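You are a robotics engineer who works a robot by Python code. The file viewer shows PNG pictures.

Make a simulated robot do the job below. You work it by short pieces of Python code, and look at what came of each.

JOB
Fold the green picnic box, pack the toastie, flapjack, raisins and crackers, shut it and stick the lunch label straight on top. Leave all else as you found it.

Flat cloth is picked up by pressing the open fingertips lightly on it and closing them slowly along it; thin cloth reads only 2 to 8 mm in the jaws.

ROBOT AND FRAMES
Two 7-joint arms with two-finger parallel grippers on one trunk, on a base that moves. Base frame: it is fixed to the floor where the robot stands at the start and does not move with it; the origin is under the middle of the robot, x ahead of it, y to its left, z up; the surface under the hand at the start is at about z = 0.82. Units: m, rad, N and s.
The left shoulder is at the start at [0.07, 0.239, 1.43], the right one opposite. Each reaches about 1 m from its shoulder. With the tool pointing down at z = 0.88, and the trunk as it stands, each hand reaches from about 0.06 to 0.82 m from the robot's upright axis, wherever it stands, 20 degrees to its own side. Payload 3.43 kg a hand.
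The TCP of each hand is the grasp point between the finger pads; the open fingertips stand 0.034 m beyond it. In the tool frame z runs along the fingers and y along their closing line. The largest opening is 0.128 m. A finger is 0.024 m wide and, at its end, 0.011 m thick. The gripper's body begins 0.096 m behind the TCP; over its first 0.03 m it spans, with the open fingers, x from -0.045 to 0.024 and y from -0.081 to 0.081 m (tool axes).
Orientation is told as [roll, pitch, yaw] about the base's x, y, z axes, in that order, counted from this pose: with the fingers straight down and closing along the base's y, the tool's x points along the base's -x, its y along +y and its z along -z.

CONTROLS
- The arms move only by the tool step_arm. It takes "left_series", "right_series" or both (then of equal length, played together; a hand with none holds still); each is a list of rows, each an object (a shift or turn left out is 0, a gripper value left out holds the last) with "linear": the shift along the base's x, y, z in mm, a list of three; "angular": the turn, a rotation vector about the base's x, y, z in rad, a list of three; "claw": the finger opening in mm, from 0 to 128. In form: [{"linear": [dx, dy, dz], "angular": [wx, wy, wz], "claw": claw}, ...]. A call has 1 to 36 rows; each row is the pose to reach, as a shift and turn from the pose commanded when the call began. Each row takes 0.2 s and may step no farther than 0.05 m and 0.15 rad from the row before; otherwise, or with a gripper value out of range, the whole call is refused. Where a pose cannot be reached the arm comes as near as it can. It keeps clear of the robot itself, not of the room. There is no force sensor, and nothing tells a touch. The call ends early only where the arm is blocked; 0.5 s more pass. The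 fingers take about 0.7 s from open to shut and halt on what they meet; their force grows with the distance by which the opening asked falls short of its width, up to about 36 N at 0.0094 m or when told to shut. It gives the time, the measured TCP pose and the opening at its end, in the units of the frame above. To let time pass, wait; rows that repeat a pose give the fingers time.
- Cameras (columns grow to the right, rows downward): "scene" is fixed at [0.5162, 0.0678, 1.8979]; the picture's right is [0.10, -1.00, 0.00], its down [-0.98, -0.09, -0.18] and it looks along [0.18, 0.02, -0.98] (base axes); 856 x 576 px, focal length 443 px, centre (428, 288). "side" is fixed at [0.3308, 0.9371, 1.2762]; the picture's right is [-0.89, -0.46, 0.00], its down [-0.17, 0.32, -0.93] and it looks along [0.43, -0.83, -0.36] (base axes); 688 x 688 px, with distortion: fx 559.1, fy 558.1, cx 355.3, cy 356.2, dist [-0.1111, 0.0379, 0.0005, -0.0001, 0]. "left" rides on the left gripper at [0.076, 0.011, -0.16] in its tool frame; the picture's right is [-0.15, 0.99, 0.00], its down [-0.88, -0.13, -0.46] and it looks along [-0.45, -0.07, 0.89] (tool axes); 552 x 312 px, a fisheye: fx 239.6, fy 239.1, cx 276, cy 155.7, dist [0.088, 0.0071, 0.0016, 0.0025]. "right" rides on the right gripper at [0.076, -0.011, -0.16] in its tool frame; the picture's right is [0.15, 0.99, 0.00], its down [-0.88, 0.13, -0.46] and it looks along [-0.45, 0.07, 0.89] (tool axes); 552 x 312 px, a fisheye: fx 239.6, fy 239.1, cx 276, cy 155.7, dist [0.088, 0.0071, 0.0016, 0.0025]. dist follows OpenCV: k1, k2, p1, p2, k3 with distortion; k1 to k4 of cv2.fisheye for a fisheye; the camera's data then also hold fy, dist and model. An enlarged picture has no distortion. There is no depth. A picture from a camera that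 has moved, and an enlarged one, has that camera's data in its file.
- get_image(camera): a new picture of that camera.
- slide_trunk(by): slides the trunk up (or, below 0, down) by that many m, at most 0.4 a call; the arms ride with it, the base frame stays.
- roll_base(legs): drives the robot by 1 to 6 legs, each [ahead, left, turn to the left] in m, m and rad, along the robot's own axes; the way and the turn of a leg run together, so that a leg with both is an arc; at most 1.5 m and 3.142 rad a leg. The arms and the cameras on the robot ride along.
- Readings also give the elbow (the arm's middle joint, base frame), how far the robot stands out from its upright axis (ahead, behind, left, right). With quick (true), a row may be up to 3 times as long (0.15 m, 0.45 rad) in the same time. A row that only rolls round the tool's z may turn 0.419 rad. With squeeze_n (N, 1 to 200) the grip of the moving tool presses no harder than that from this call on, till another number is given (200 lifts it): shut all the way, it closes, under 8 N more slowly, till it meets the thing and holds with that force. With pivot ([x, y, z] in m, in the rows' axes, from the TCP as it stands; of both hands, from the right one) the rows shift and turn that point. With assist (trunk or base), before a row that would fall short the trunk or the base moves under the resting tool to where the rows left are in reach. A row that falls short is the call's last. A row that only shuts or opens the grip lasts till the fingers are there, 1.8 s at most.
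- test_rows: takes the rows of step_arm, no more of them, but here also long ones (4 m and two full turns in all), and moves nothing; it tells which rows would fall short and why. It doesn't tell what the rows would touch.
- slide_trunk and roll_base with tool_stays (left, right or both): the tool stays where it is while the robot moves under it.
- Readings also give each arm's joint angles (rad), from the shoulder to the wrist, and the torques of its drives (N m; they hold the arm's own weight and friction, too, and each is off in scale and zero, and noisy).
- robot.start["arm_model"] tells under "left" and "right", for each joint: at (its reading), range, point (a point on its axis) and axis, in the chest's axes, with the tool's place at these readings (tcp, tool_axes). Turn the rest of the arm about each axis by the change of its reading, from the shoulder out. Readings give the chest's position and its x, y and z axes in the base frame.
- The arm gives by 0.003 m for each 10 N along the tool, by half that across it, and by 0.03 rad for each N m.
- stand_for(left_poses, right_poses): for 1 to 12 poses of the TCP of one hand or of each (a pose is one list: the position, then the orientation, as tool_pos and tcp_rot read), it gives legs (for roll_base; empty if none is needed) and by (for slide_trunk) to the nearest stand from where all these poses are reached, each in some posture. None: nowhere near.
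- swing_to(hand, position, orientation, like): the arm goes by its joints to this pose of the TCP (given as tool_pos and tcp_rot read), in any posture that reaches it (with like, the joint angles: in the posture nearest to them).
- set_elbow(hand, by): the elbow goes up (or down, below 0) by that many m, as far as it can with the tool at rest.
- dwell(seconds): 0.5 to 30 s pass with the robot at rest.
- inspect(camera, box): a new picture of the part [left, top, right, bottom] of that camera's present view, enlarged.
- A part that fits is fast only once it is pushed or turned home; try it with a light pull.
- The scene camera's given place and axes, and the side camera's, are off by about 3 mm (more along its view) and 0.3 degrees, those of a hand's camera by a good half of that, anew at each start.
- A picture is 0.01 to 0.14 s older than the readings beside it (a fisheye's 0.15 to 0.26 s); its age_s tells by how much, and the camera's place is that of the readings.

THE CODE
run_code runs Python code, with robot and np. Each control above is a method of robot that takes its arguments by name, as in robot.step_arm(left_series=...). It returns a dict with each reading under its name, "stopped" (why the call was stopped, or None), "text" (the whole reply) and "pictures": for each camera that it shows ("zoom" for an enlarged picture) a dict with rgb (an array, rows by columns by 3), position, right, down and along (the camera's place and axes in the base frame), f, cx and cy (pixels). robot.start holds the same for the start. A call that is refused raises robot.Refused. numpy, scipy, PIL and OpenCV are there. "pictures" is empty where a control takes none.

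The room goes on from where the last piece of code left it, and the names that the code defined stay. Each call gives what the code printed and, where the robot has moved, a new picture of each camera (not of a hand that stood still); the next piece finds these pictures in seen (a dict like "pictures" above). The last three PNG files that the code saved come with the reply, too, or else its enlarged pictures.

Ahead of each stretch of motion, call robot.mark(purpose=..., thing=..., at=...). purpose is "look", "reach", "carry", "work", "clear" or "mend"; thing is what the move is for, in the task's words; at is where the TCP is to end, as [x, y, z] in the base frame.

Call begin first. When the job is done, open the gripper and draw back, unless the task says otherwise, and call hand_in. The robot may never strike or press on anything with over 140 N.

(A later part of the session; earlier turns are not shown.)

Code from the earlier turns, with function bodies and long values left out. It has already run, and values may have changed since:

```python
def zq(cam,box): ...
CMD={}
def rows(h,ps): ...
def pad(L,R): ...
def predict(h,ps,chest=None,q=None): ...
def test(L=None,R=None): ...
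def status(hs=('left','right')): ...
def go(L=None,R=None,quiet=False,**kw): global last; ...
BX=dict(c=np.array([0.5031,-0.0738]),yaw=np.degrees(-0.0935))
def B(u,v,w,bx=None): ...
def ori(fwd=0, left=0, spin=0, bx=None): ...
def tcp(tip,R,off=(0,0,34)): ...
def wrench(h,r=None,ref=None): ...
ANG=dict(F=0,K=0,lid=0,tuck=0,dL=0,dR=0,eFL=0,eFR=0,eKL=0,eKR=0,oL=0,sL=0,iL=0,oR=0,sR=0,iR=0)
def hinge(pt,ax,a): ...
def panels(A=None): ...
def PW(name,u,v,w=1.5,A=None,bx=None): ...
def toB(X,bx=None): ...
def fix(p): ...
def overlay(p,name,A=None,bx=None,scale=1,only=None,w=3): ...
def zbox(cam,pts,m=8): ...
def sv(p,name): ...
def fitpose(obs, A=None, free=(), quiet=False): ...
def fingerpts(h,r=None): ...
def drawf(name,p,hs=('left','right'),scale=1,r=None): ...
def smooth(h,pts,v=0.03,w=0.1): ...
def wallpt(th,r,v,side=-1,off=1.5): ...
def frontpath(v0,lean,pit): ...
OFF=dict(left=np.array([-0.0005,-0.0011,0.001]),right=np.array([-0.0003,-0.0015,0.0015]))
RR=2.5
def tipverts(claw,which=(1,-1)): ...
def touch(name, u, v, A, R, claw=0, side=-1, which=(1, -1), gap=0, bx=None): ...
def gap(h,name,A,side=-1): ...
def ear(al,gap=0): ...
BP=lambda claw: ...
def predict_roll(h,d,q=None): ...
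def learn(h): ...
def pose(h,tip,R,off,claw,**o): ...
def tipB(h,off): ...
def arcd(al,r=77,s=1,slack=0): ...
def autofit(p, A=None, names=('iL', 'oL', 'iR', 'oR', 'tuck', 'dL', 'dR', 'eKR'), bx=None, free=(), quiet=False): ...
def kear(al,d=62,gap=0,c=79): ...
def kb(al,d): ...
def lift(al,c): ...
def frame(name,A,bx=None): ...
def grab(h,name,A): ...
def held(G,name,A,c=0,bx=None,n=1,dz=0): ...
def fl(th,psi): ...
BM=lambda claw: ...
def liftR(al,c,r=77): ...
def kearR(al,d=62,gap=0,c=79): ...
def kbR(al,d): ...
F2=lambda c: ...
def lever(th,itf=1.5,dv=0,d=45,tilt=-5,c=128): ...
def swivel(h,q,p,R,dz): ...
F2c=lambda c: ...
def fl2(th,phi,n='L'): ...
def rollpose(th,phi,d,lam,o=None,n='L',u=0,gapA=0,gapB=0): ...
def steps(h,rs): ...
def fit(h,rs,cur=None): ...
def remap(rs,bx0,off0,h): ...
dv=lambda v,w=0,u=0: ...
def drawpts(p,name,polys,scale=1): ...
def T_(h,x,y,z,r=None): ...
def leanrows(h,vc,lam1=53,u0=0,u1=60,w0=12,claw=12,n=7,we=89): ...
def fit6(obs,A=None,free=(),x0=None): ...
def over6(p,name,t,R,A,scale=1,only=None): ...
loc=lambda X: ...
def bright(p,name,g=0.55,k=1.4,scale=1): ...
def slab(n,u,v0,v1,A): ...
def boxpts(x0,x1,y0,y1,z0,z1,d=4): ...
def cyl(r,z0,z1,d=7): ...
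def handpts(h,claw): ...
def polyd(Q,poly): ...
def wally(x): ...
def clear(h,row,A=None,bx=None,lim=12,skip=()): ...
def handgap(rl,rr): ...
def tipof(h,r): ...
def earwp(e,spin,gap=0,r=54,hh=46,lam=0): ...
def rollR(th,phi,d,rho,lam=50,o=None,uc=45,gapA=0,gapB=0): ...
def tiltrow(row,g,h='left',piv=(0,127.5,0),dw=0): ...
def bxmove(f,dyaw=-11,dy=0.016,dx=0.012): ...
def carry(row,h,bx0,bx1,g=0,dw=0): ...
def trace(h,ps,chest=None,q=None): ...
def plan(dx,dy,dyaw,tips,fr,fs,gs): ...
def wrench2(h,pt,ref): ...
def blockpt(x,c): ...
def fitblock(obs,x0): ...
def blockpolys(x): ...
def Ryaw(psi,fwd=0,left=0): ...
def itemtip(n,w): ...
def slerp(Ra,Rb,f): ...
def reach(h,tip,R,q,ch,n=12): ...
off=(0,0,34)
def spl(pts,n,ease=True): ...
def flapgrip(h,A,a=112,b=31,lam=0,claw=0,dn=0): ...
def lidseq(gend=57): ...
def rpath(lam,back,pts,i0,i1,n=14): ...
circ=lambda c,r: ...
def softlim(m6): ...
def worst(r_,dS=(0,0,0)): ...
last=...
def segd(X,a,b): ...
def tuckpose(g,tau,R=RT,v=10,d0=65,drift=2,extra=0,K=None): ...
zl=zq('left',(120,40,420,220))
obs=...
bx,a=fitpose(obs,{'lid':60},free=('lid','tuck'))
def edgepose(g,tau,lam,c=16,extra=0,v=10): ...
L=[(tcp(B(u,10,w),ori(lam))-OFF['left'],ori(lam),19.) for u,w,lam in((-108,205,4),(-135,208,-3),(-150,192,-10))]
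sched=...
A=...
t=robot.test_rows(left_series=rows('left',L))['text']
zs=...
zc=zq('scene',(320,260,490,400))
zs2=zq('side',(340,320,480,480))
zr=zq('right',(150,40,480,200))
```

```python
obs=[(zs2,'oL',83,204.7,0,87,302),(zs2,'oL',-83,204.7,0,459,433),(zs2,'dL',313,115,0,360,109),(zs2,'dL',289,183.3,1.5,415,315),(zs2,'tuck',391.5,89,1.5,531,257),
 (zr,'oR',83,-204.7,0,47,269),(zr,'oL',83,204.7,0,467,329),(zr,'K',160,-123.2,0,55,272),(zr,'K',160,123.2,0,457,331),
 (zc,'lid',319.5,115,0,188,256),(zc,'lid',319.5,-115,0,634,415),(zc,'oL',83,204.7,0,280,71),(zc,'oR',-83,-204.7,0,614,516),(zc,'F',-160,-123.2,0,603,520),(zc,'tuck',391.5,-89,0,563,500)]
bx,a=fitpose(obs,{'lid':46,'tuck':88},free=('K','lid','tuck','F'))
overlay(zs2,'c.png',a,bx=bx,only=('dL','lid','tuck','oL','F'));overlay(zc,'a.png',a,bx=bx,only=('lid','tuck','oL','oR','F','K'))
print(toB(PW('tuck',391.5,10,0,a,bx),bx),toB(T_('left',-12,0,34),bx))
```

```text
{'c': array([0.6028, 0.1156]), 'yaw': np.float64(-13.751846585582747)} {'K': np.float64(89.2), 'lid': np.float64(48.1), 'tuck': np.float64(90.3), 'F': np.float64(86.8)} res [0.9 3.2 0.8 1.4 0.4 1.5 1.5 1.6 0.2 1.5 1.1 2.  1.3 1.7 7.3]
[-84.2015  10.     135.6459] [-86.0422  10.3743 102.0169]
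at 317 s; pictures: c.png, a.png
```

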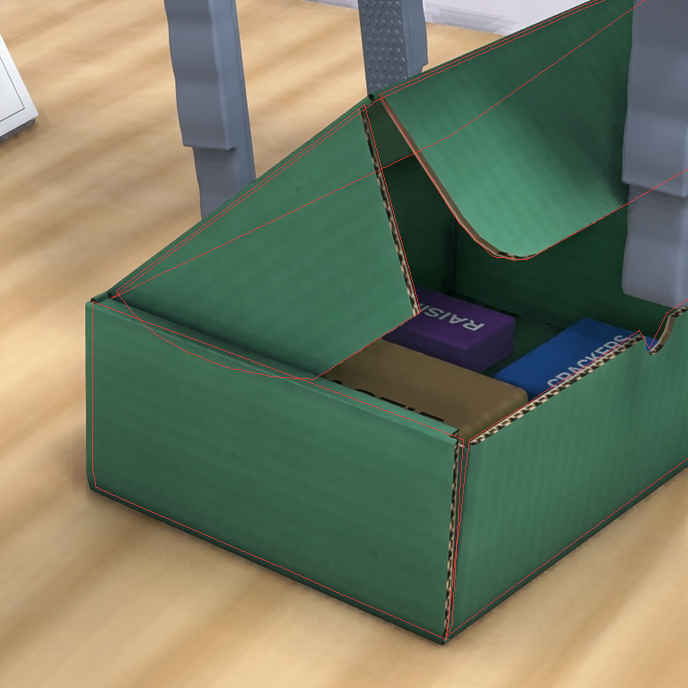

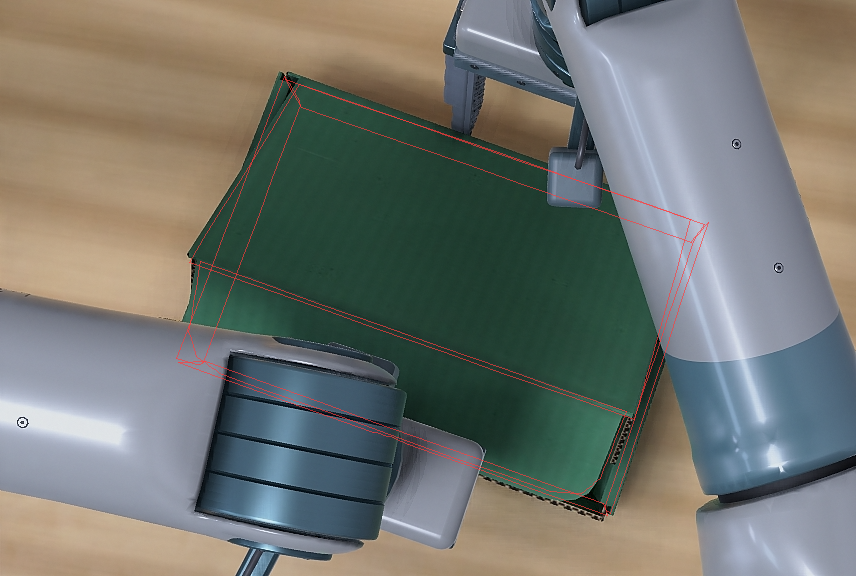

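```python
BX.update(bx);ANG.update(a);OFF['left']=np.array([-0.0005,0.,0.0005])
L=[]
for g,ta in((47.8,76),(48.5,60),(49.5,44)):
    r_,A=edgepose(g,ta,0,c=33);L.append(r_)
L+=[(tcp(B(u,10,w),ori(lam))-OFF['left'],ori(lam),19.) for u,w,lam in((-133,170,0),(-130,200,2),(-113,211,6),(-98,204,10))]
for r_ in L: print(tipof('left',r_),clear('left',r_,{'lid':50.3,'tuck':45},lim=25),clear('left',r_,{'lid':50.3,'tuck':33},lim=25))
robot.mark(purpose='reach',thing='tuck flap of the green picnic box',at=L[-1][0].tolist())
go(fit('left',L))
zs=zq('side',(330,290,540,490));sv(zs,'c.png')
```

```text
[-108.1   10.   115.1] {'f+/tuck': -1.0, 'f-/tuck': -1.0} {'f+/tuck': -1.3, 'f-/tuck': -1.3}
[-117.5   10.   131.1] {'f+/tuck': -0.7, 'f-/tuck': -0.7} {'f+/tuck': -1.4, 'f-/tuck': -1.4}
[-122.5   10.   147.5] {'f+/tuck': 1.1, 'f-/tuck': 1.1} {'f+/tuck': 0.6, 'f-/tuck': 0.6}
[-133.   10.  170.] {'f+/tuck': 11.5, 'f-/tuck': 11.5} {'f+/tuck': 11.9, 'f-/tuck': 11.9}
[-130.   10.  200.] {'f+/tuck': 23.9, 'f-/tuck': 23.9} {'f+/tuck': 11.8, 'f-/tuck': 11.8}
[-113.   10.  211.] {} {'f+/tuck': 18.2, 'f-/tuck': 18.2}
[-98.  10. 204.] {'f+/tuck': 23.9, 'f-/tuck': 23.9} {'f+/tuck': 9.0, 'f-/tuck': 9.0}
left pos [0.5051 0.1514 1.0577] err mm [0.4 1.3 0.9] rot err [-0.     0.007  0.003] open 0.0189 elbow [0.5383, 0.494, 1.2852] q [ 1.2  -0.27 -1.63  1.62  1.04 -1.64  1.64]
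t 319.4 out [0.701, 0.299, 0.31, 0.553] base [0.0921, 0.4006, -0.003] chest [0.0958, 0.3973, 1.4285]
at 319 s; pictures: scene, left, side, c.png
```

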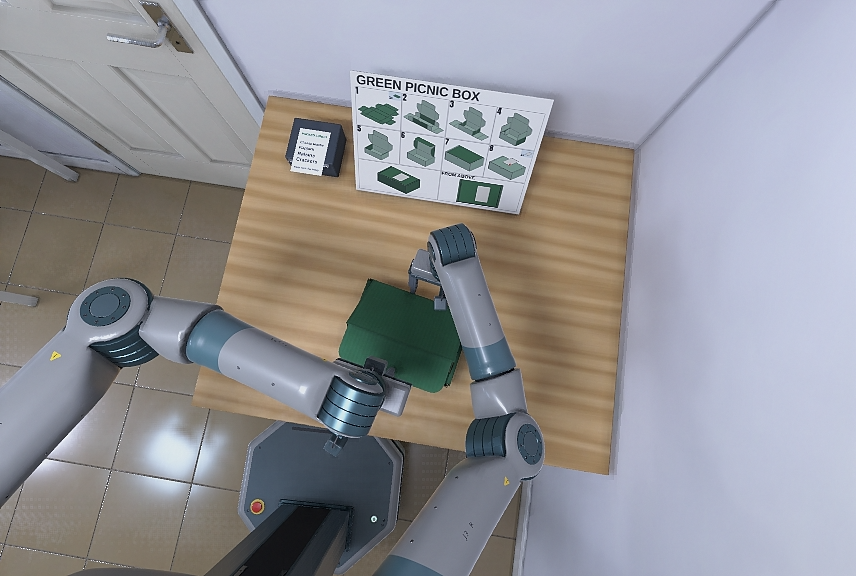

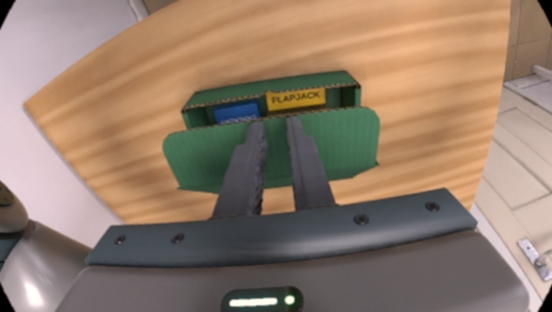

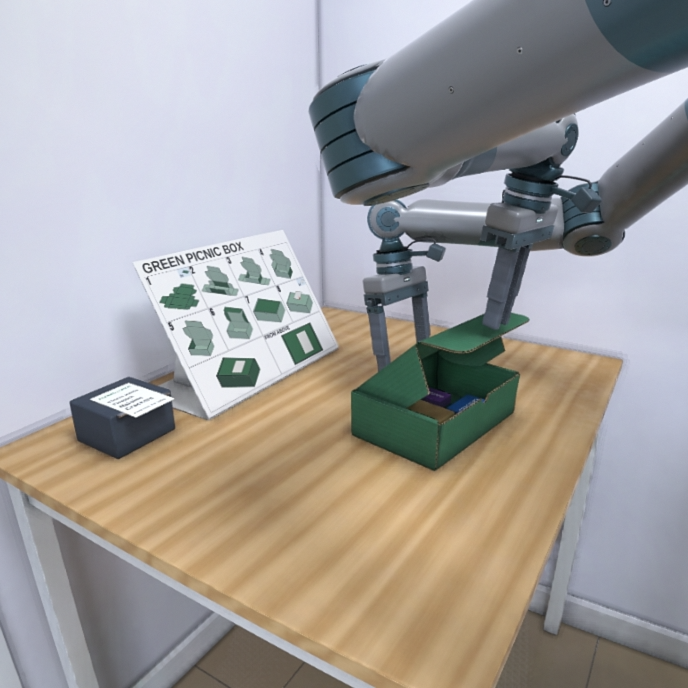

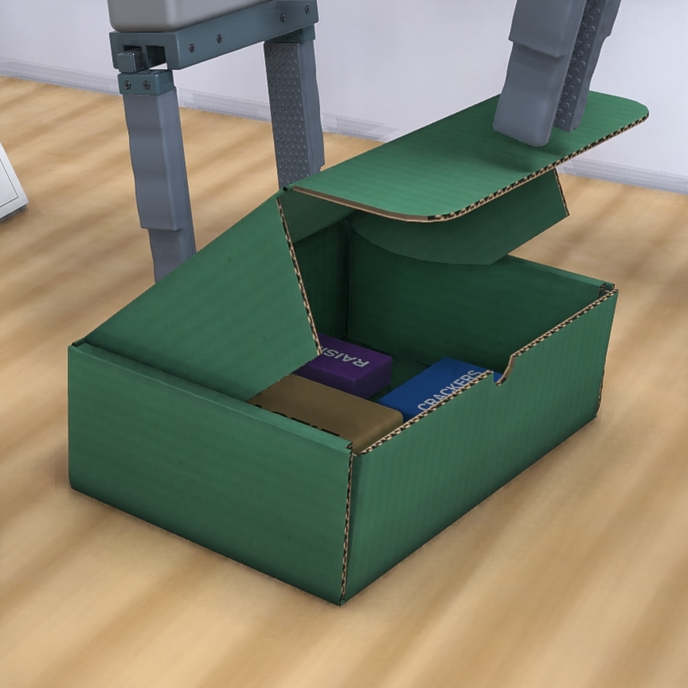

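```python
zc=zq('scene',(320,260,490,400))
obs=[(zs,'oL',83,204.7,0,69,346),(zs,'oL',-83,204.7,0,352,441),(zs,'dL',313,115,0,277,196),(zs,'dL',289,183.3,1.5,319,354),(zs,'tuck',391.5,89,1.5,452,216),(zs,'tuck',391.5,-89,1.5,647,117),(zs,'dR',289,-183.3,3,568,215)]
bx,a=fitpose(obs,{'lid':48,'tuck':44},free=('lid','tuck'))
overlay(zs,'c.png',a,only=('dL','dR','lid','tuck','oL','F'));overlay(zc,'a.png',a,only=('lid','tuck','oL','oR','F','K'))
print(toB(PW('tuck',391.5,10,0,a)),toB(PW('tuck',319.5,10,0,a)),tipB('left',off))
```

```text
{'c': array([0.6027, 0.1117]), 'yaw': np.float64(-14.057664445343493)} {'lid': np.float64(48.7), 'tuck': np.float64(43.1)} res [1.8 3.1 0.7 1.  3.6 1.2 0.6]
[-107.6721   10.      186.886 ] [-35.6833  10.     188.1515] [-97.6666  11.4661 204.3787]
at 319 s; pictures: c.png, a.png
```

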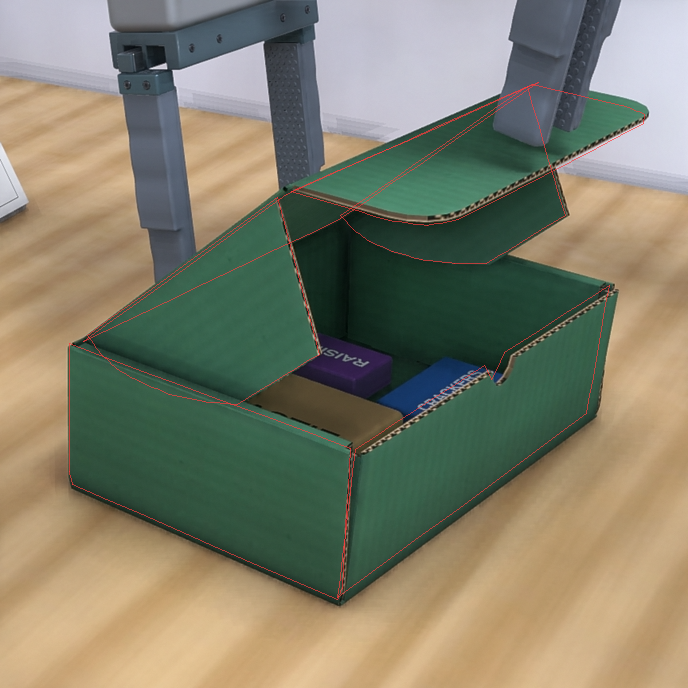

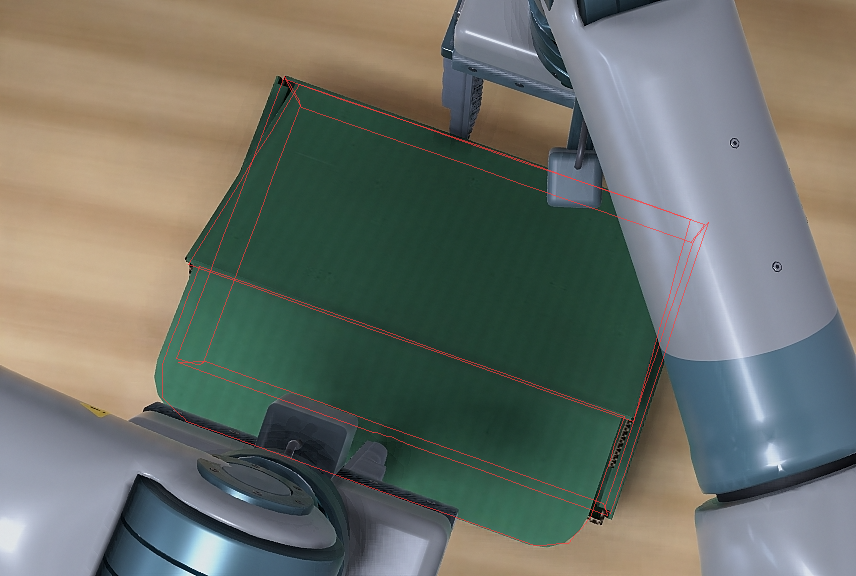

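```python
ANG['lid']=48.7;ANG['tuck']=43
def tuckpose2(g,tau,lam,d0=52,extra=0,v=10):
    K=ANG['K'];A={'K':K,'lid':g-(K-90),'tuck':tau};th=g+tau;R=ori(lam)
    M=frame('tuck',A);n=-M[:3,2];z=R[:,2];x=R[:,0]
    d=d0-RR*np.radians(th-91)
    C=PW('tuck',319.5+d,v,0,A)+n*(RR-extra)/1000
    tip=C+z*RR/1000+x*(12-RR)/1000
    return (tcp(tip,R)-OFF['left'],R,19.),A,d
OFF['left']=np.array([0.,0.0007,0.0007])
sched=[(47.9,43,2,-2),(48.5,54,0,0.5),(50,66,0,1.5),(52,78,1,2.5),(54,89,2,3),(56.5,98,3,3.5),(59.5,104,4,4),(62.5,105,5,4),(65.5,104.5,5,4),(68.5,103,5,4)]
L=[]
for g,ta,lam,ex in sched:
    r_,A,d=tuckpose2(g,ta,lam,extra=ex);L.append(r_);print(g,ta,round(d,1),tipof('left',r_),clear('left',r_,A,lim=10),'edge',toB(PW('tuck',391.5,0,0,A)).round(1))
print(toB(PW('F',-160,50,3)),steps('left',L))
t=robot.test_rows(left_series=rows('left',L))['text'];print(t)
if 'every row is in reach' in t:
    robot.mark(purpose='work',thing='tuck flap of the green picnic box',at=L[-1][0].tolist())
    ref=last;go(fit('left',L));print(wrench('left',ref=ref),wrench('right',ref=ref),tipB('right',off))
    zs=zq('side',(330,300,540,490));overlay(zs,'c.png',A,only=('dL','lid','tuck','oL','F'));bright(zs,'b.png',0.7,1.0,1)
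```

```text
47.9 43 52.0 [-97.1  10.  189.1] {'f+/tuck': 2.7, 'f-/tuck': 2.7} edge [-107.6   -0.   187.1]
48.5 54 51.5 [-97.2  10.  175.3] {'f+/tuck': 0.3, 'f-/tuck': 0.3} edge [-107.3    0.   171.4]
50 66 50.9 [-95.8  10.  159.7] {'f+/tuck': -0.9, 'f-/tuck': -0.9} edge [-104.8   -0.   152.1]
52 78 50.3 [-91.9  10.  144.1] {'f+/tuck': -0.8, 'f-/tuck': -0.8} edge [-99.1  -0.  132.9]
54 89 49.7 [-86.4  10.  131.6] {'f+/tuck': -1.3, 'f-/tuck': -1.3} edge [-90.8   0.  116.9]
56.5 98 49.2 [-81.3  10.  120.6] {'f+/tuck': -1.2, 'f-/tuck': -1.2} edge [-82.6  -0.  103.5]
59.5 104 48.8 [-77.8  10.  110.8] {'f+/tuck': -1.3, 'f-/tuck': -1.3} edge [-76.6   0.   92.1]
62.5 105 48.7 [-78.5  10.  102.6] {'f+/tuck': -1.4, 'f-/tuck': -1.4} edge [-75.8  -0.   83.5]
65.5 104.5 48.6 [-80.1  10.   94.8] {'f+/lid': 9.4, 'f+/tuck': -1.3, 'f-/lid': 9.4, 'f-/tuck': -1.3} edge [-76.4   0.   75.3]
68.5 103 48.5 [-82.1  10.   87. ] {'f+/F': 7.9, 'f+/lid': 8.2, 'f+/tuck': -1.4, 'f-/F': 7.9, 'f-/lid': 8.2, 'f-/tuck': -1.4} edge [-77.8  -0.   67.3]
[-84.5414  50.      79.7628] [(np.float64(15.6), 0.14), (np.float64(13.8), 0.035), (np.float64(15.6), 0.0), (np.float64(16.0), 0.017), (np.float64(13.5), 0.017), (np.float64(11.9), 0.017), (np.float64(10.3), 0.017), (np.float64(8.3), 0.017), (np.float64(8.0), 0.0), (np.float64(8.1), 0.0)]
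every row is in reach
left pos [0.5219 0.1466 0.9407] err mm [-0.6  1.7  0.8] rot err [ 0.002  0.006 -0.003] open 0.0189 elbow [0.5078, 0.4898, 1.2257] q [ 1.05 -0.28 -1.72  1.34  1.   -1.46  1.45]
t 321.9 out [0.701, 0.299, 0.311, 0.552] base [0.0921, 0.4006, -0.003] chest [0.0948, 0.3956, 1.4309]
[ 1.2393 -3.3603 -1.7602] [-2.8679  0.5586 -1.5113] [ 96.2073 -39.2625  65.0134]
at 322 s; pictures: scene, left, side, c.png, b.png
```

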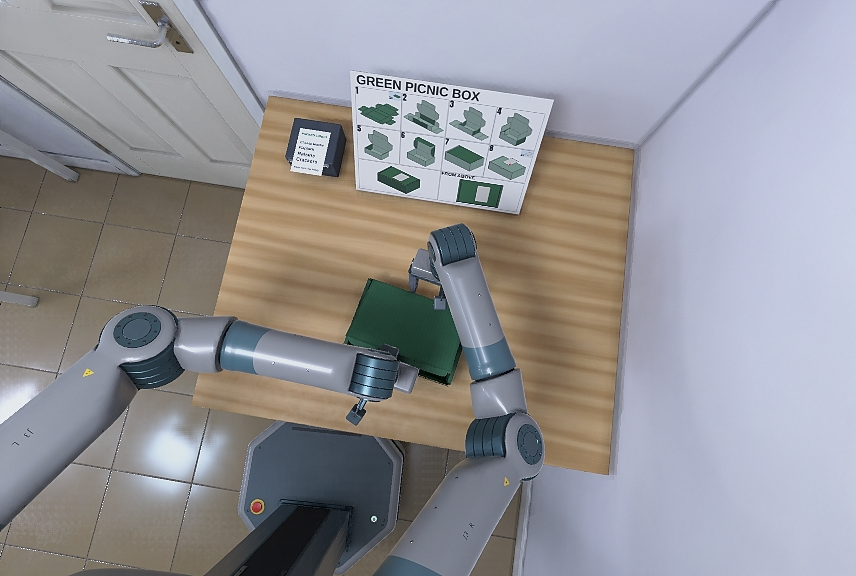

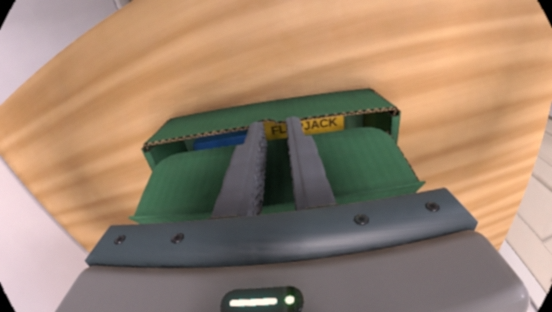

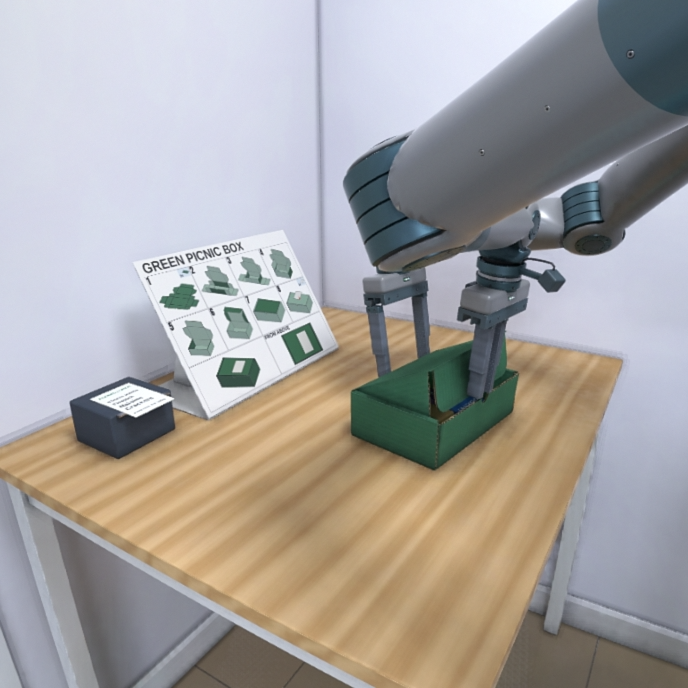

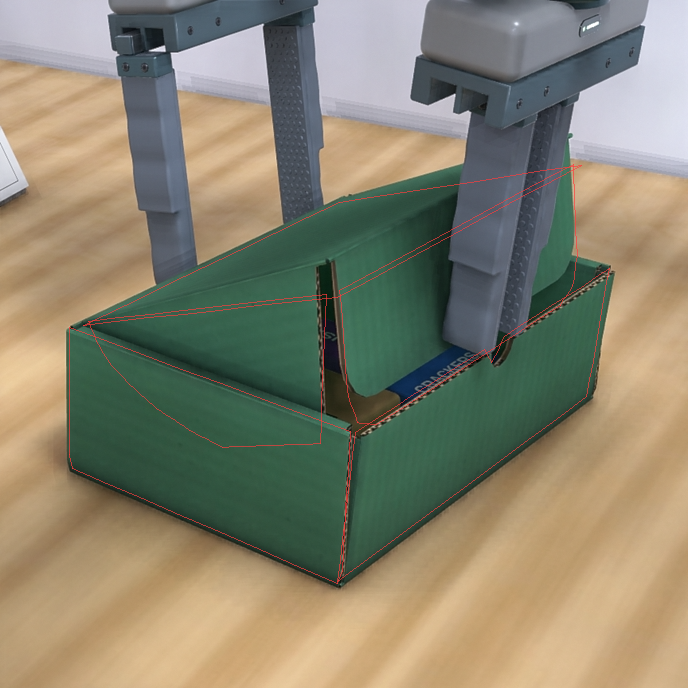

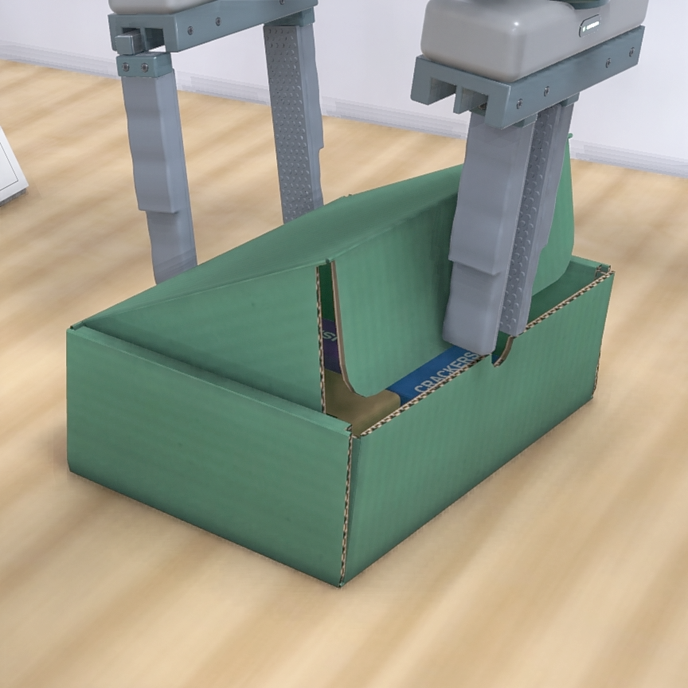

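```python
zs2=zq('side',(410,355,480,440));bright(zs2,'a.png',0.6,1.0,1)
zl=zq('left',(120,70,430,240));bright(zl,'b.png',0.6,1.0,1)
zr=zq('right',(150,40,480,200));bright(zr,'c.png',0.6,1.0,1)
zc=zq('scene',(330,265,490,395))
```

```text
at 322 s; pictures: a.png, b.png, c.png
```

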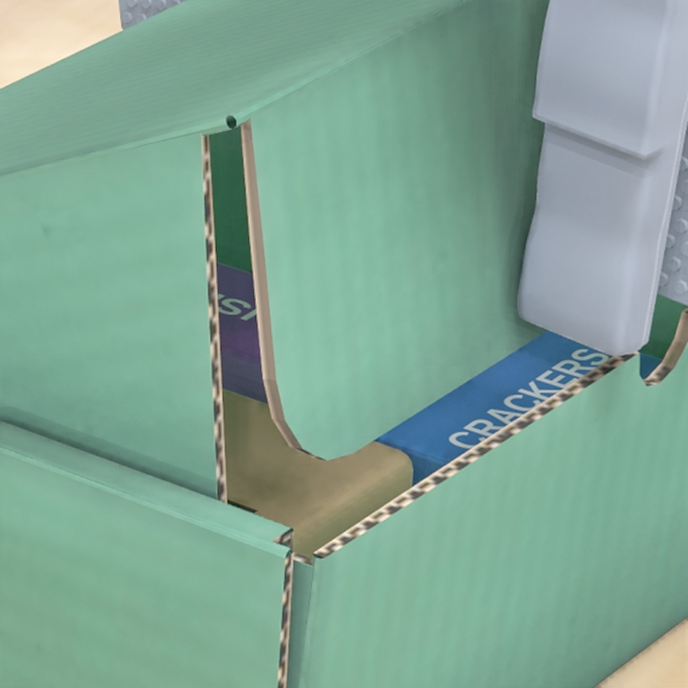

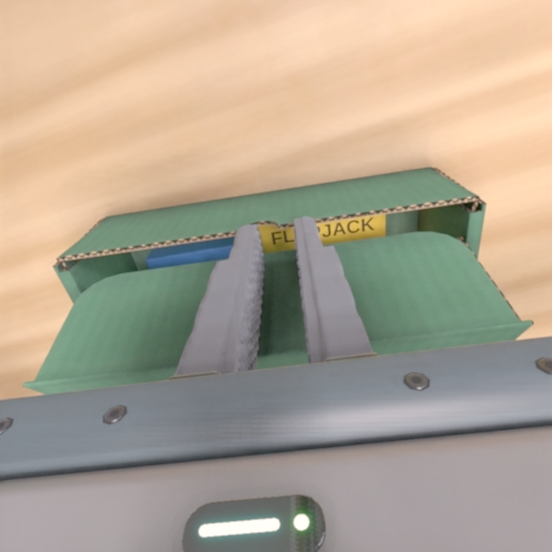

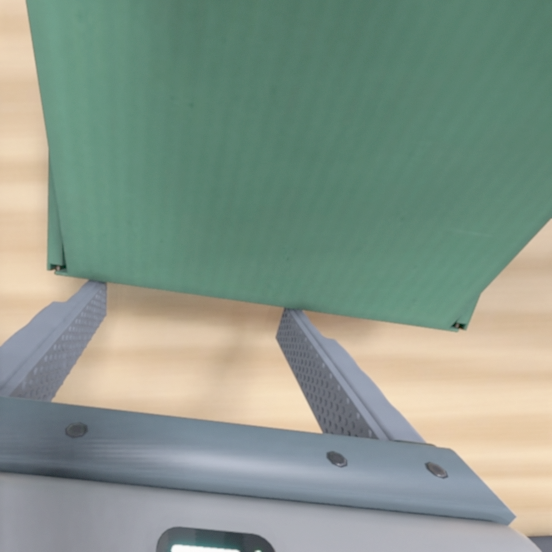

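```python
bright(zc,'a.png',0.6,1.0,1)
zs3=zq('side',(465,330,535,410));bright(zs3,'b.png',0.6,1.0,1)
```

```text
at 322 s; pictures: a.png, b.png
```

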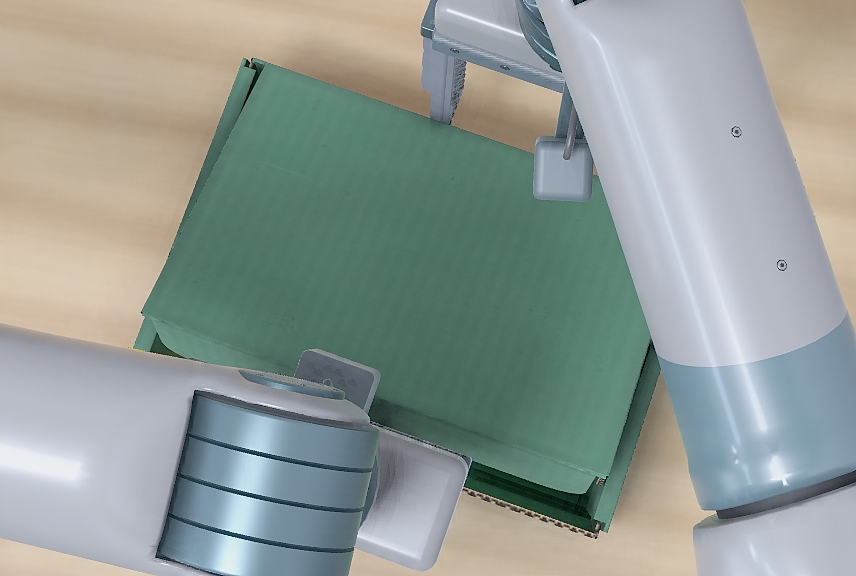

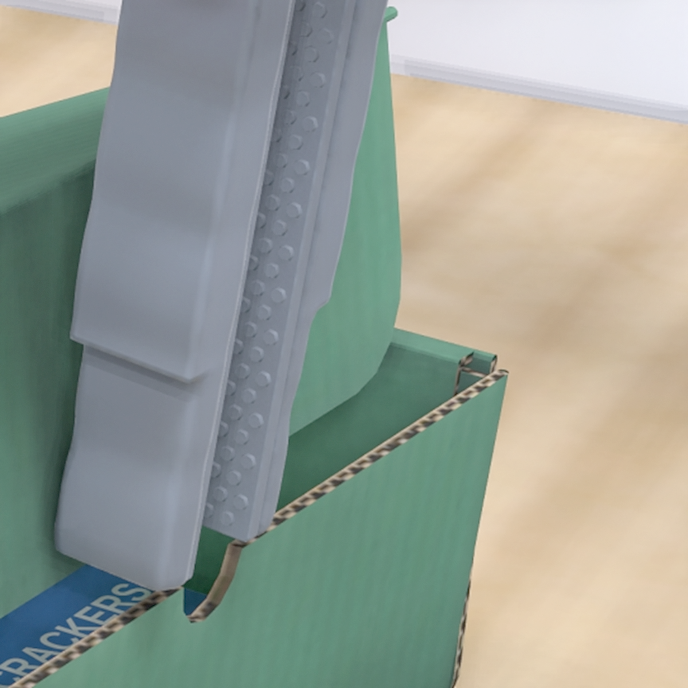

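```python
obs=[(zs2,'oL',-83,204.7,0,292,548),(zs2,'dL',313,115,0,203,134),(zs2,'tuck',391.5,89,0,331,460),(zs2,'lid',319.5,115,1.5,231,122),(zs2,'tuck',370,110,0,276,380),
 (zs3,'F',-160,-123.2,0,509,372),(zs3,'lid',319.5,-115,1.5,394,12),(zs3,'tuck',391.5,-89,0,357,393),
 (zr,'oR',83,-204.7,0,47,269),(zr,'oL',83,204.7,0,467,329),(zr,'K',160,-123.2,0,55,272),(zr,'K',160,123.2,0,457,331),
 (zc,'lid',319.5,115,0,141,314),(zc,'lid',319.5,-115,0,607,478),(zc,'oL',83,204.7,0,245,58),(zc,'oR',-83,-204.7,0,608,533),(zc,'F',-160,-123.2,0,596,538),
 (zl,'lid',319.5,115,0,535,322),(zl,'lid',319.5,-115,0,22,385),(zl,'oL',-83,204.7,0,486,203),(zl,'oR',-83,-204.7,0,54,265)]
bx,a=fitpose(obs,{'lid':63,'tuck':106},free=('K','lid','tuck','F'))
overlay(zs2,'c.png',a,bx=bx,only=('dL','lid','tuck','oL','F'));overlay(zl,'a.png',a,bx=bx,only=('lid','tuck','oL','oR','F'))
print('edge',toB(PW('tuck',391.5,10,0,a,bx),bx),'finger',toB(T_('left',-12,0,31.5),bx),'rim',toB(PW('F',-160,50,3,a,bx),bx),'hinge',toB(PW('K',160,0,1.5,a,bx),bx))
print('right corner',toB(T_('right',12,60,31.5),bx),toB(T_('right',12,-60,31.5),bx),toB(CMD['right'][0]+CMD['right'][1]@[0.012,0,.0315],bx))
print('left cmd',toB(CMD['left'][0]+CMD['left'][1]@[-0.012,0,.0315],bx))
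```

```text
{'c': array([0.6021, 0.1166]), 'yaw': np.float64(-13.599579313712153)} {'K': np.float64(89.1), 'lid': np.float64(64.0), 'tuck': np.float64(109.3), 'F': np.float64(87.0)} res [2.  0.9 2.  0.7 1.4 0.6 0.6 1.1 0.2 1.  0.3 0.6 1.  0.7 1.2 0.5 0.6 1.1 1.2 1.  2. ]
edge [-70.2248  10.      80.7599] finger [-70.4788  10.2225  90.4742] rim [-84.2937  50.      79.7714] hinge [82.9862 -0.     79.7894]
right corner [85.4401 19.6539 69.494 ] [  85.7438 -100.3457   69.6122] [ 83.6824 -40.7401  70.5458]
left cmd [-69.2561   8.7029  89.8128]
at 322 s; pictures: c.png, a.png
```

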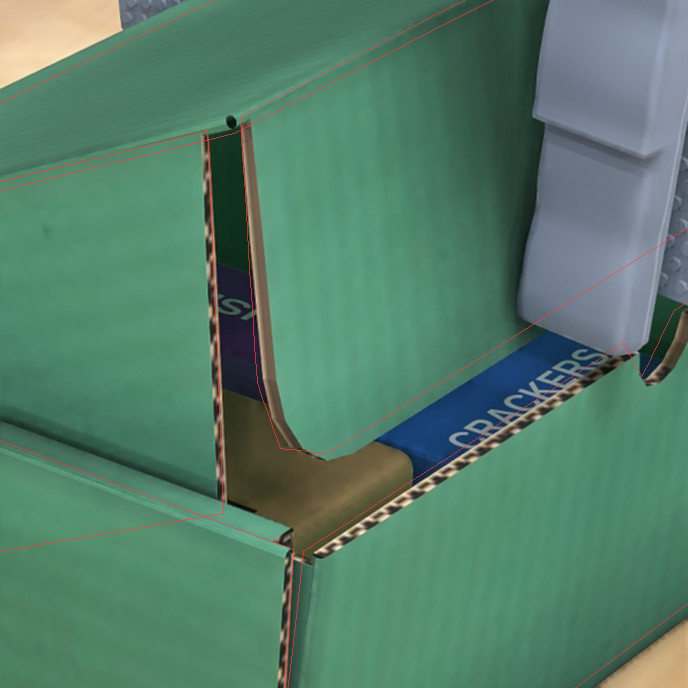

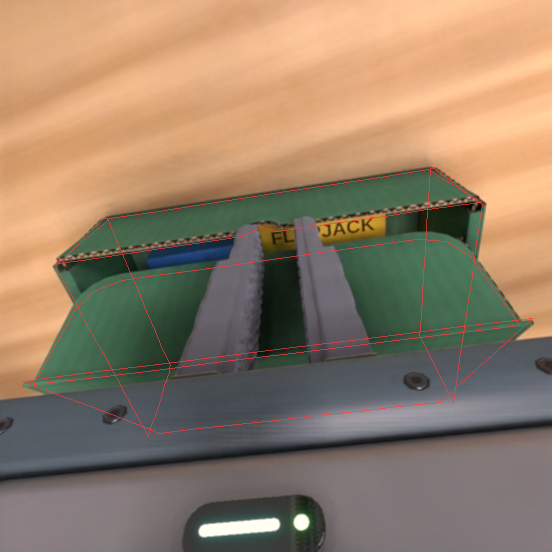

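```python
BX.update(bx);ANG.update(a)
Rr_=CMD['right'][1];hin=np.array([83.9,79.8])
def rcorner(u,w,R=Rr_,v=-40.7):
    return (B(u,v,w)-R@np.array([12-RR,0,34-RR])/1000,R,110.)
def onlid(a_,g,pre):
    g=np.radians(g);p=hin+np.array([-np.sin(g),np.cos(g)])*a_+np.array([np.cos(g),np.sin(g)])*(4-pre);return p
pts=[(86.3,77.5),(86.2,82.0),(84.0,84.0),onlid(10,63,0.8),onlid(24,63,1.5),onlid(38,64.5,3.5),onlid(46,68,5),onlid(48,71,6)]
Rw=[rcorner(*p_) for p_ in pts];print(np.round(pts,1))
print([handgap(CMD['left'],r_) for r_ in Rw]);print(steps('right',Rw))
t=robot.test_rows(right_series=rows('right',Rw))['text'];print(t)
if 'every row is in reach' in t:
    robot.mark(purpose='work',thing='lid of the green picnic box',at=Rw[-1][0].tolist())
    ref=last;go(None,fit('right',Rw));print(wrench('left',ref=ref),wrench('right',ref=ref),toB(T_('right',9.5,0,31.5)))
    zs=zq('side',(330,300,540,490));bright(zs,'b.png',0.7,1.0,1)
```

```text
[[86.3 77.5]
 [86.2 82. ]
 [84.  84. ]
 [76.4 87.2]
 [63.7 92.9]
 [49.8 96.6]
 [40.9 96.1]
 [37.9 93.5]]
[77, 78, 76, 71, 62, 49, 41, 39]
[(np.float64(7.4), 0.0), (np.float64(4.5), 0.0), (np.float64(3.0), 0.0), (np.float64(8.2), 0.0), (np.float64(14.0), 0.0), (np.float64(14.3), 0.0), (np.float64(9.0), 0.0), (np.float64(4.0), 0.0)]
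every row is in reach
right pos [0.6479 0.0639 0.9469] err mm [ 4.1 -0.9  4.2] rot err [ 0.001 -0.006 -0.009] open 0.1101 elbow [0.3803, -0.1016, 1.1697] q [ 0.64  0.7  -0.74  1.58  1.03 -1.78  0.81]
t 323.7 out [0.658, 0.299, 0.311, 0.588] base [0.0921, 0.4006, -0.003] chest [0.0951, 0.3964, 1.4303]
[ 0.8155 -0.01    1.7577] [-9.2325  1.6413 -6.5701] [ 42.2619 -40.4383  97.6467]
at 324 s; pictures: scene, right, side, b.png
```

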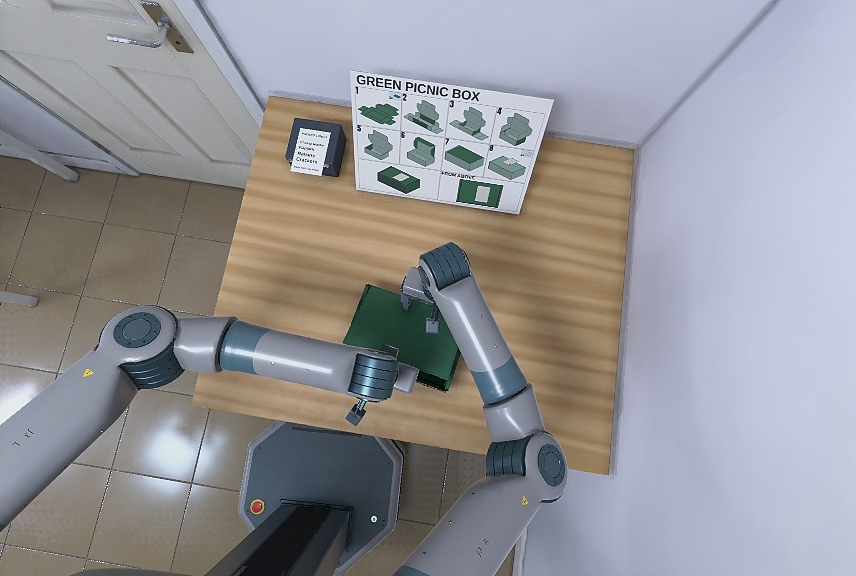

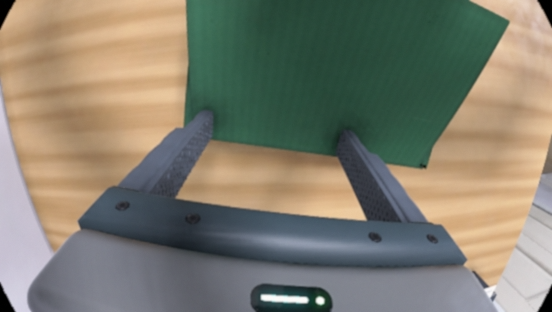

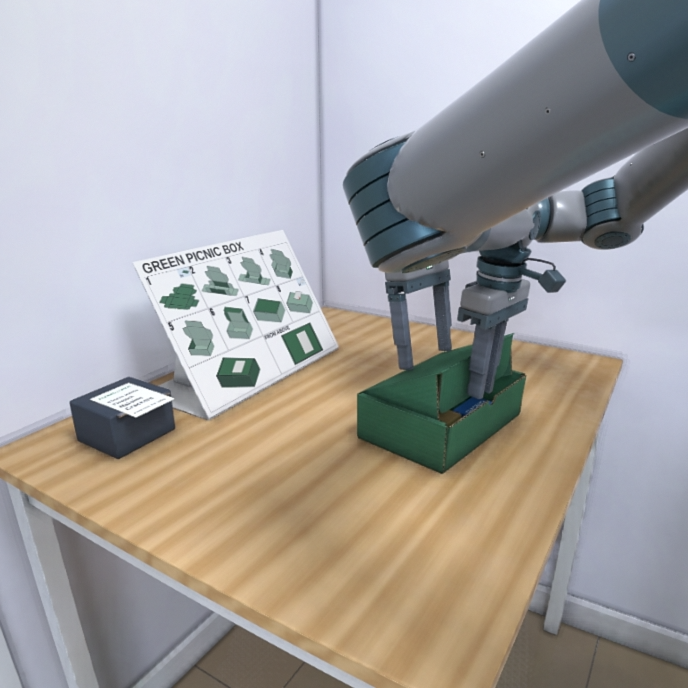

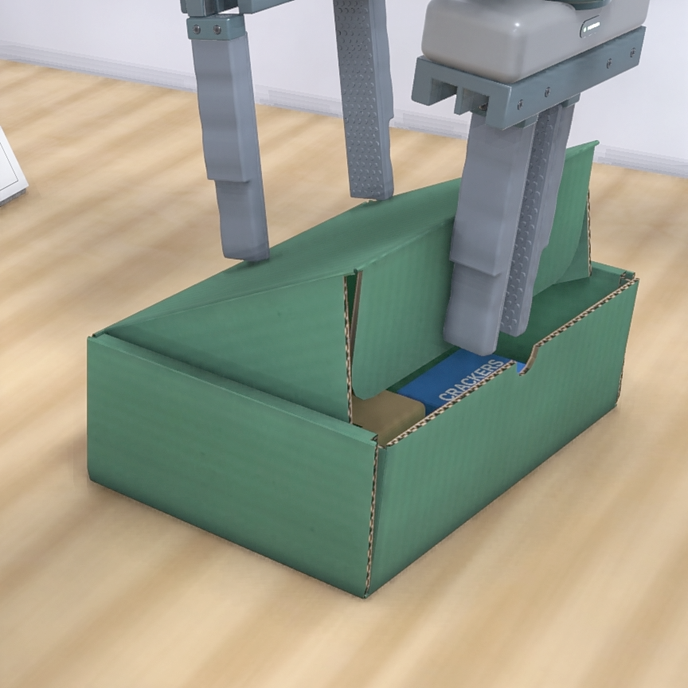

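```python
zs2=zq('side',(415,360,485,445));bright(zs2,'a.png',0.6,1.0,1)
zl=zq('left',(120,50,430,240));bright(zl,'b.png',0.6,1.0,1)
zc=zq('scene',(330,270,490,400));bright(zc,'c.png',0.6,1.0,1)
```

```text
at 324 s; pictures: a.png, b.png, c.png
```

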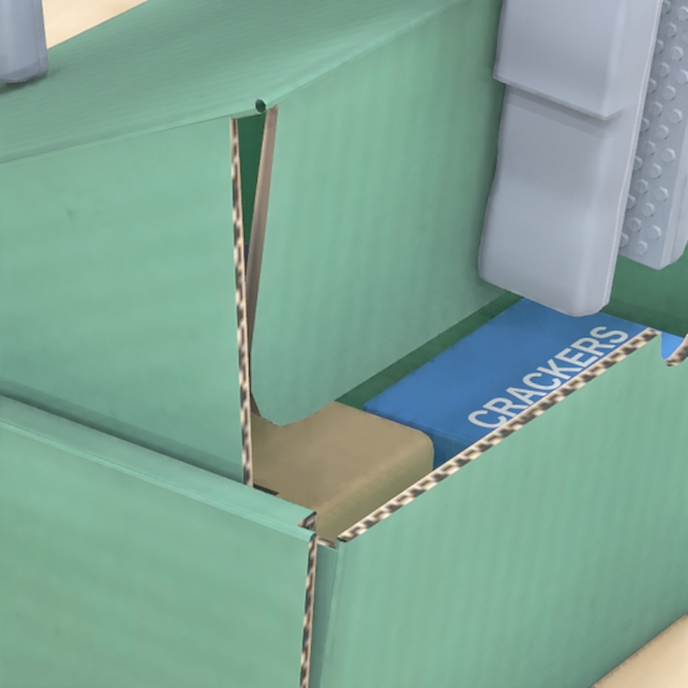

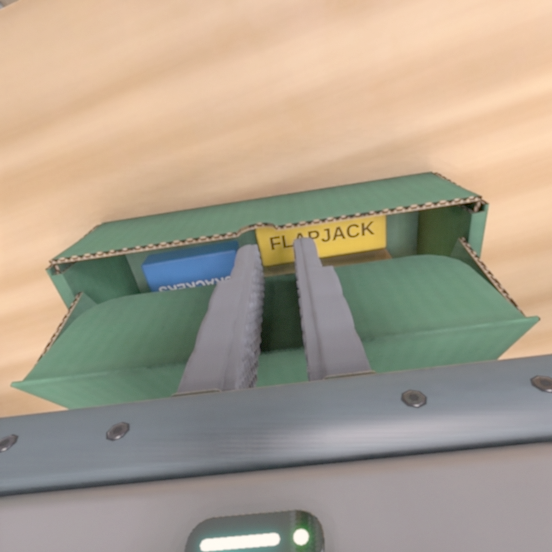

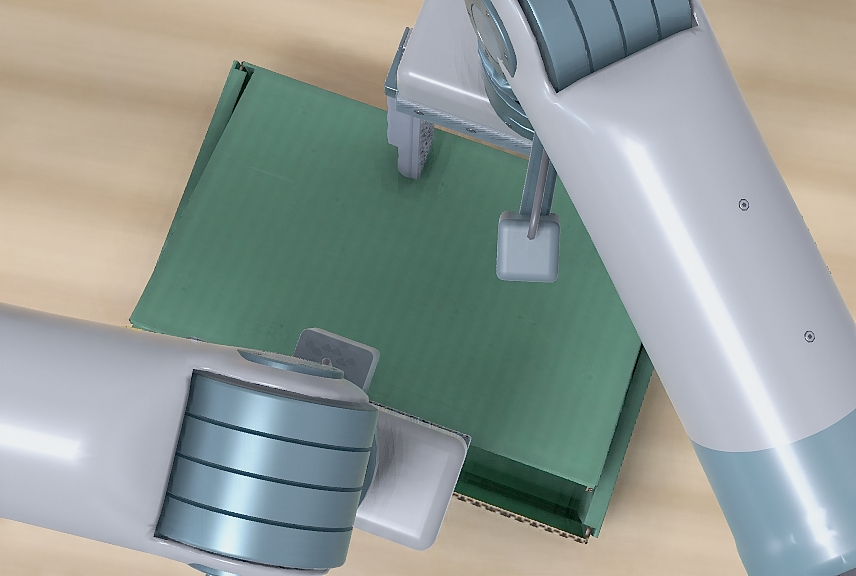

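```python
obs=[(zs2,'oL',-83,204.7,0,316,531),(zs2,'dL',313,115,0,231,118),(zs2,'tuck',391.5,89,0,284,426),(zs2,'lid',319.5,115,1.5,261,105),(zs,'oL',83,204.7,0,88,338),(zs,'F',-160,-123.2,0,639,279),(zs,'lid',319.5,-115,1.5,597,143),
 (zc,'lid',319.5,115,0,129,321),(zc,'lid',319.5,-115,0,598,488),(zc,'oL',83,204.7,0,235,61),(zc,'K',160,123.2,0,244,63),(zc,'oR',-83,-204.7,0,598,538),(zc,'F',-160,-123.2,0,586,543)]
bx,a=fitpose(obs,{'lid':63,'tuck':120},free=('K','lid','tuck','F'))
overlay(zs2,'c.png',a,bx=bx,only=('dL','lid','tuck','oL','F'))
print('edge',toB(PW('tuck',391.5,10,0,a,bx),bx),'lid end',toB(PW('lid',319.5,10,1.5,a,bx),bx),'rim',toB(PW('F',-160,50,3,a,bx),bx),'hinge',toB(PW('K',160,0,1.5,a,bx),bx))
print('left side',[toB(T_('left',-12,0,z_),bx).round(1) for z_ in(31.5,0,-30)])
print('right corner centre',toB(T_('right',9.5,60,31.5),bx),toB(T_('right',9.5,-60,31.5),bx))
status()
```

```text
{'c': array([0.5887, 0.1197]), 'yaw': np.float64(-13.643900311045943)} {'K': np.float64(89.2), 'lid': np.float64(64.2), 'tuck': np.float64(122.6), 'F': np.float64(87.0)} res [1.8 1.  1.7 1.  0.6 0.6 0.3 1.5 0.7 0.6 0.5 0.5 1. ]
edge [-53.7623  10.      79.3785] lid end [-59.8526  10.     151.1362] rim [-84.2941  50.      79.7714] hinge [82.8019 -0.     79.7922]
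left side [array([-57.2,  10.4,  90.5]), array([-59.8,  10.4, 121.9]), array([-62.2,  10.4, 151.8])]
right corner centre [55.9596 19.7745 97.765 ] [  56.175  -100.2251   97.5284]
left pos [0.5214 0.1468 0.9407] err mm [-1.1  1.9  0.8] rot err [ 0.001  0.006 -0.003] open 0.0189 elbow [0.5089, 0.4856, 1.2281] q [ 1.06 -0.28 -1.72  1.34  1.   -1.46  1.45]
right pos [0.6479 0.0639 0.9469] err mm [ 4.1 -0.9  4.2] rot err [ 0.001 -0.006 -0.009] open 0.1101 elbow [0.3803, -0.1016, 1.1697] q [ 0.64  0.7  -0.74  1.58  1.03 -1.78  0.81]
t 323.7 out [0.658, 0.299, 0.311, 0.588] base [0.0921, 0.4006, -0.003] chest [0.0951, 0.3964, 1.4303]
at 324 s; pictures: c.png
```

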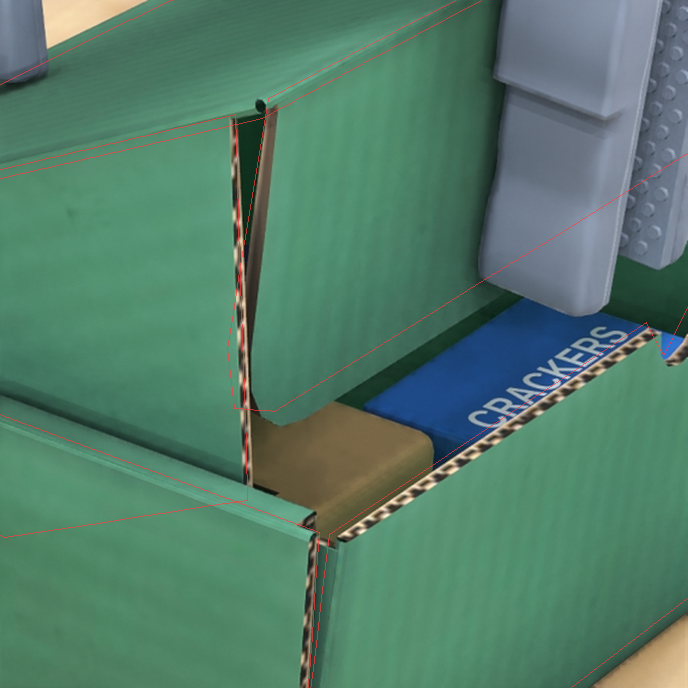

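```python
BX.update(bx);ANG.update(a)
RLc=CMD['left'][1];OFF['left']=np.array([-0.001,0.0015,0.0007])
def lcorner(u,w,R=RLc,v=10.4): return (B(u,v,w)-R@np.array([-12,0,31.5])/1000-OFF['left'],R,19.)
L=[lcorner(*p_) for p_ in((-63,90.3),(-69,89.5),(-72.5,88.3),(-74,87.5),(-74,87.5))]
Rw=[rcorner(*p_,v=-40.3) for p_ in((55.5,93),(55.5,91),(55,88.5),(54.5,86),(54,84.5))]
print(steps('left',L),steps('right',Rw))
robot.mark(purpose='work',thing='lid of the green picnic box',at=Rw[-1][0].tolist())
ref=last;go(L,Rw);print(wrench('left',ref=ref),wrench('right',ref=ref),toB(T_('right',9.5,0,31.5)))
zs=zq('side',(330,300,540,490));bright(zs,'b.png',0.7,1.0,1);overlay(zs,'c.png',{'lid':72,'tuck':103},only=('dL','lid','tuck','oL','F'))
```

```text
[(np.float64(6.2), 0.0), (np.float64(6.1), 0.0), (np.float64(3.7), 0.0), (np.float64(1.7), 0.0), (np.float64(0.0), 0.0)] [(np.float64(3.9), 0.0), (np.float64(2.0), 0.0), (np.float64(2.5), 0.0), (np.float64(2.5), 0.0), (np.float64(1.6), 0.0)]
left pos [0.5035 0.1485 0.9371] err mm [-2.4 -0.8  0.2] rot err [ 0.002  0.006 -0.004] open 0.0189 elbow [0.5071, 0.4917, 1.225] q [ 1.05 -0.28 -1.74  1.38  1.   -1.46  1.5 ]
right pos [0.647  0.0638 0.9384] err mm [ 0.9 -0.7  4.7] rot err [ 0.005  0.009 -0.003] open 0.1099 elbow [0.3838, -0.0954, 1.1697] q [ 0.64  0.69 -0.75  1.55  1.03 -1.78  0.79]
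t 325.2 out [0.66, 0.299, 0.311, 0.584] base [0.092, 0.4006, -0.003] chest [0.0914, 0.397, 1.43]
[-0.6144  0.9286  0.1164] [11.976  -2.2567 -3.5343] [ 54.776  -40.5949  89.37  ]
at 325 s; pictures: scene, right, left, side, b.png, c.png
```

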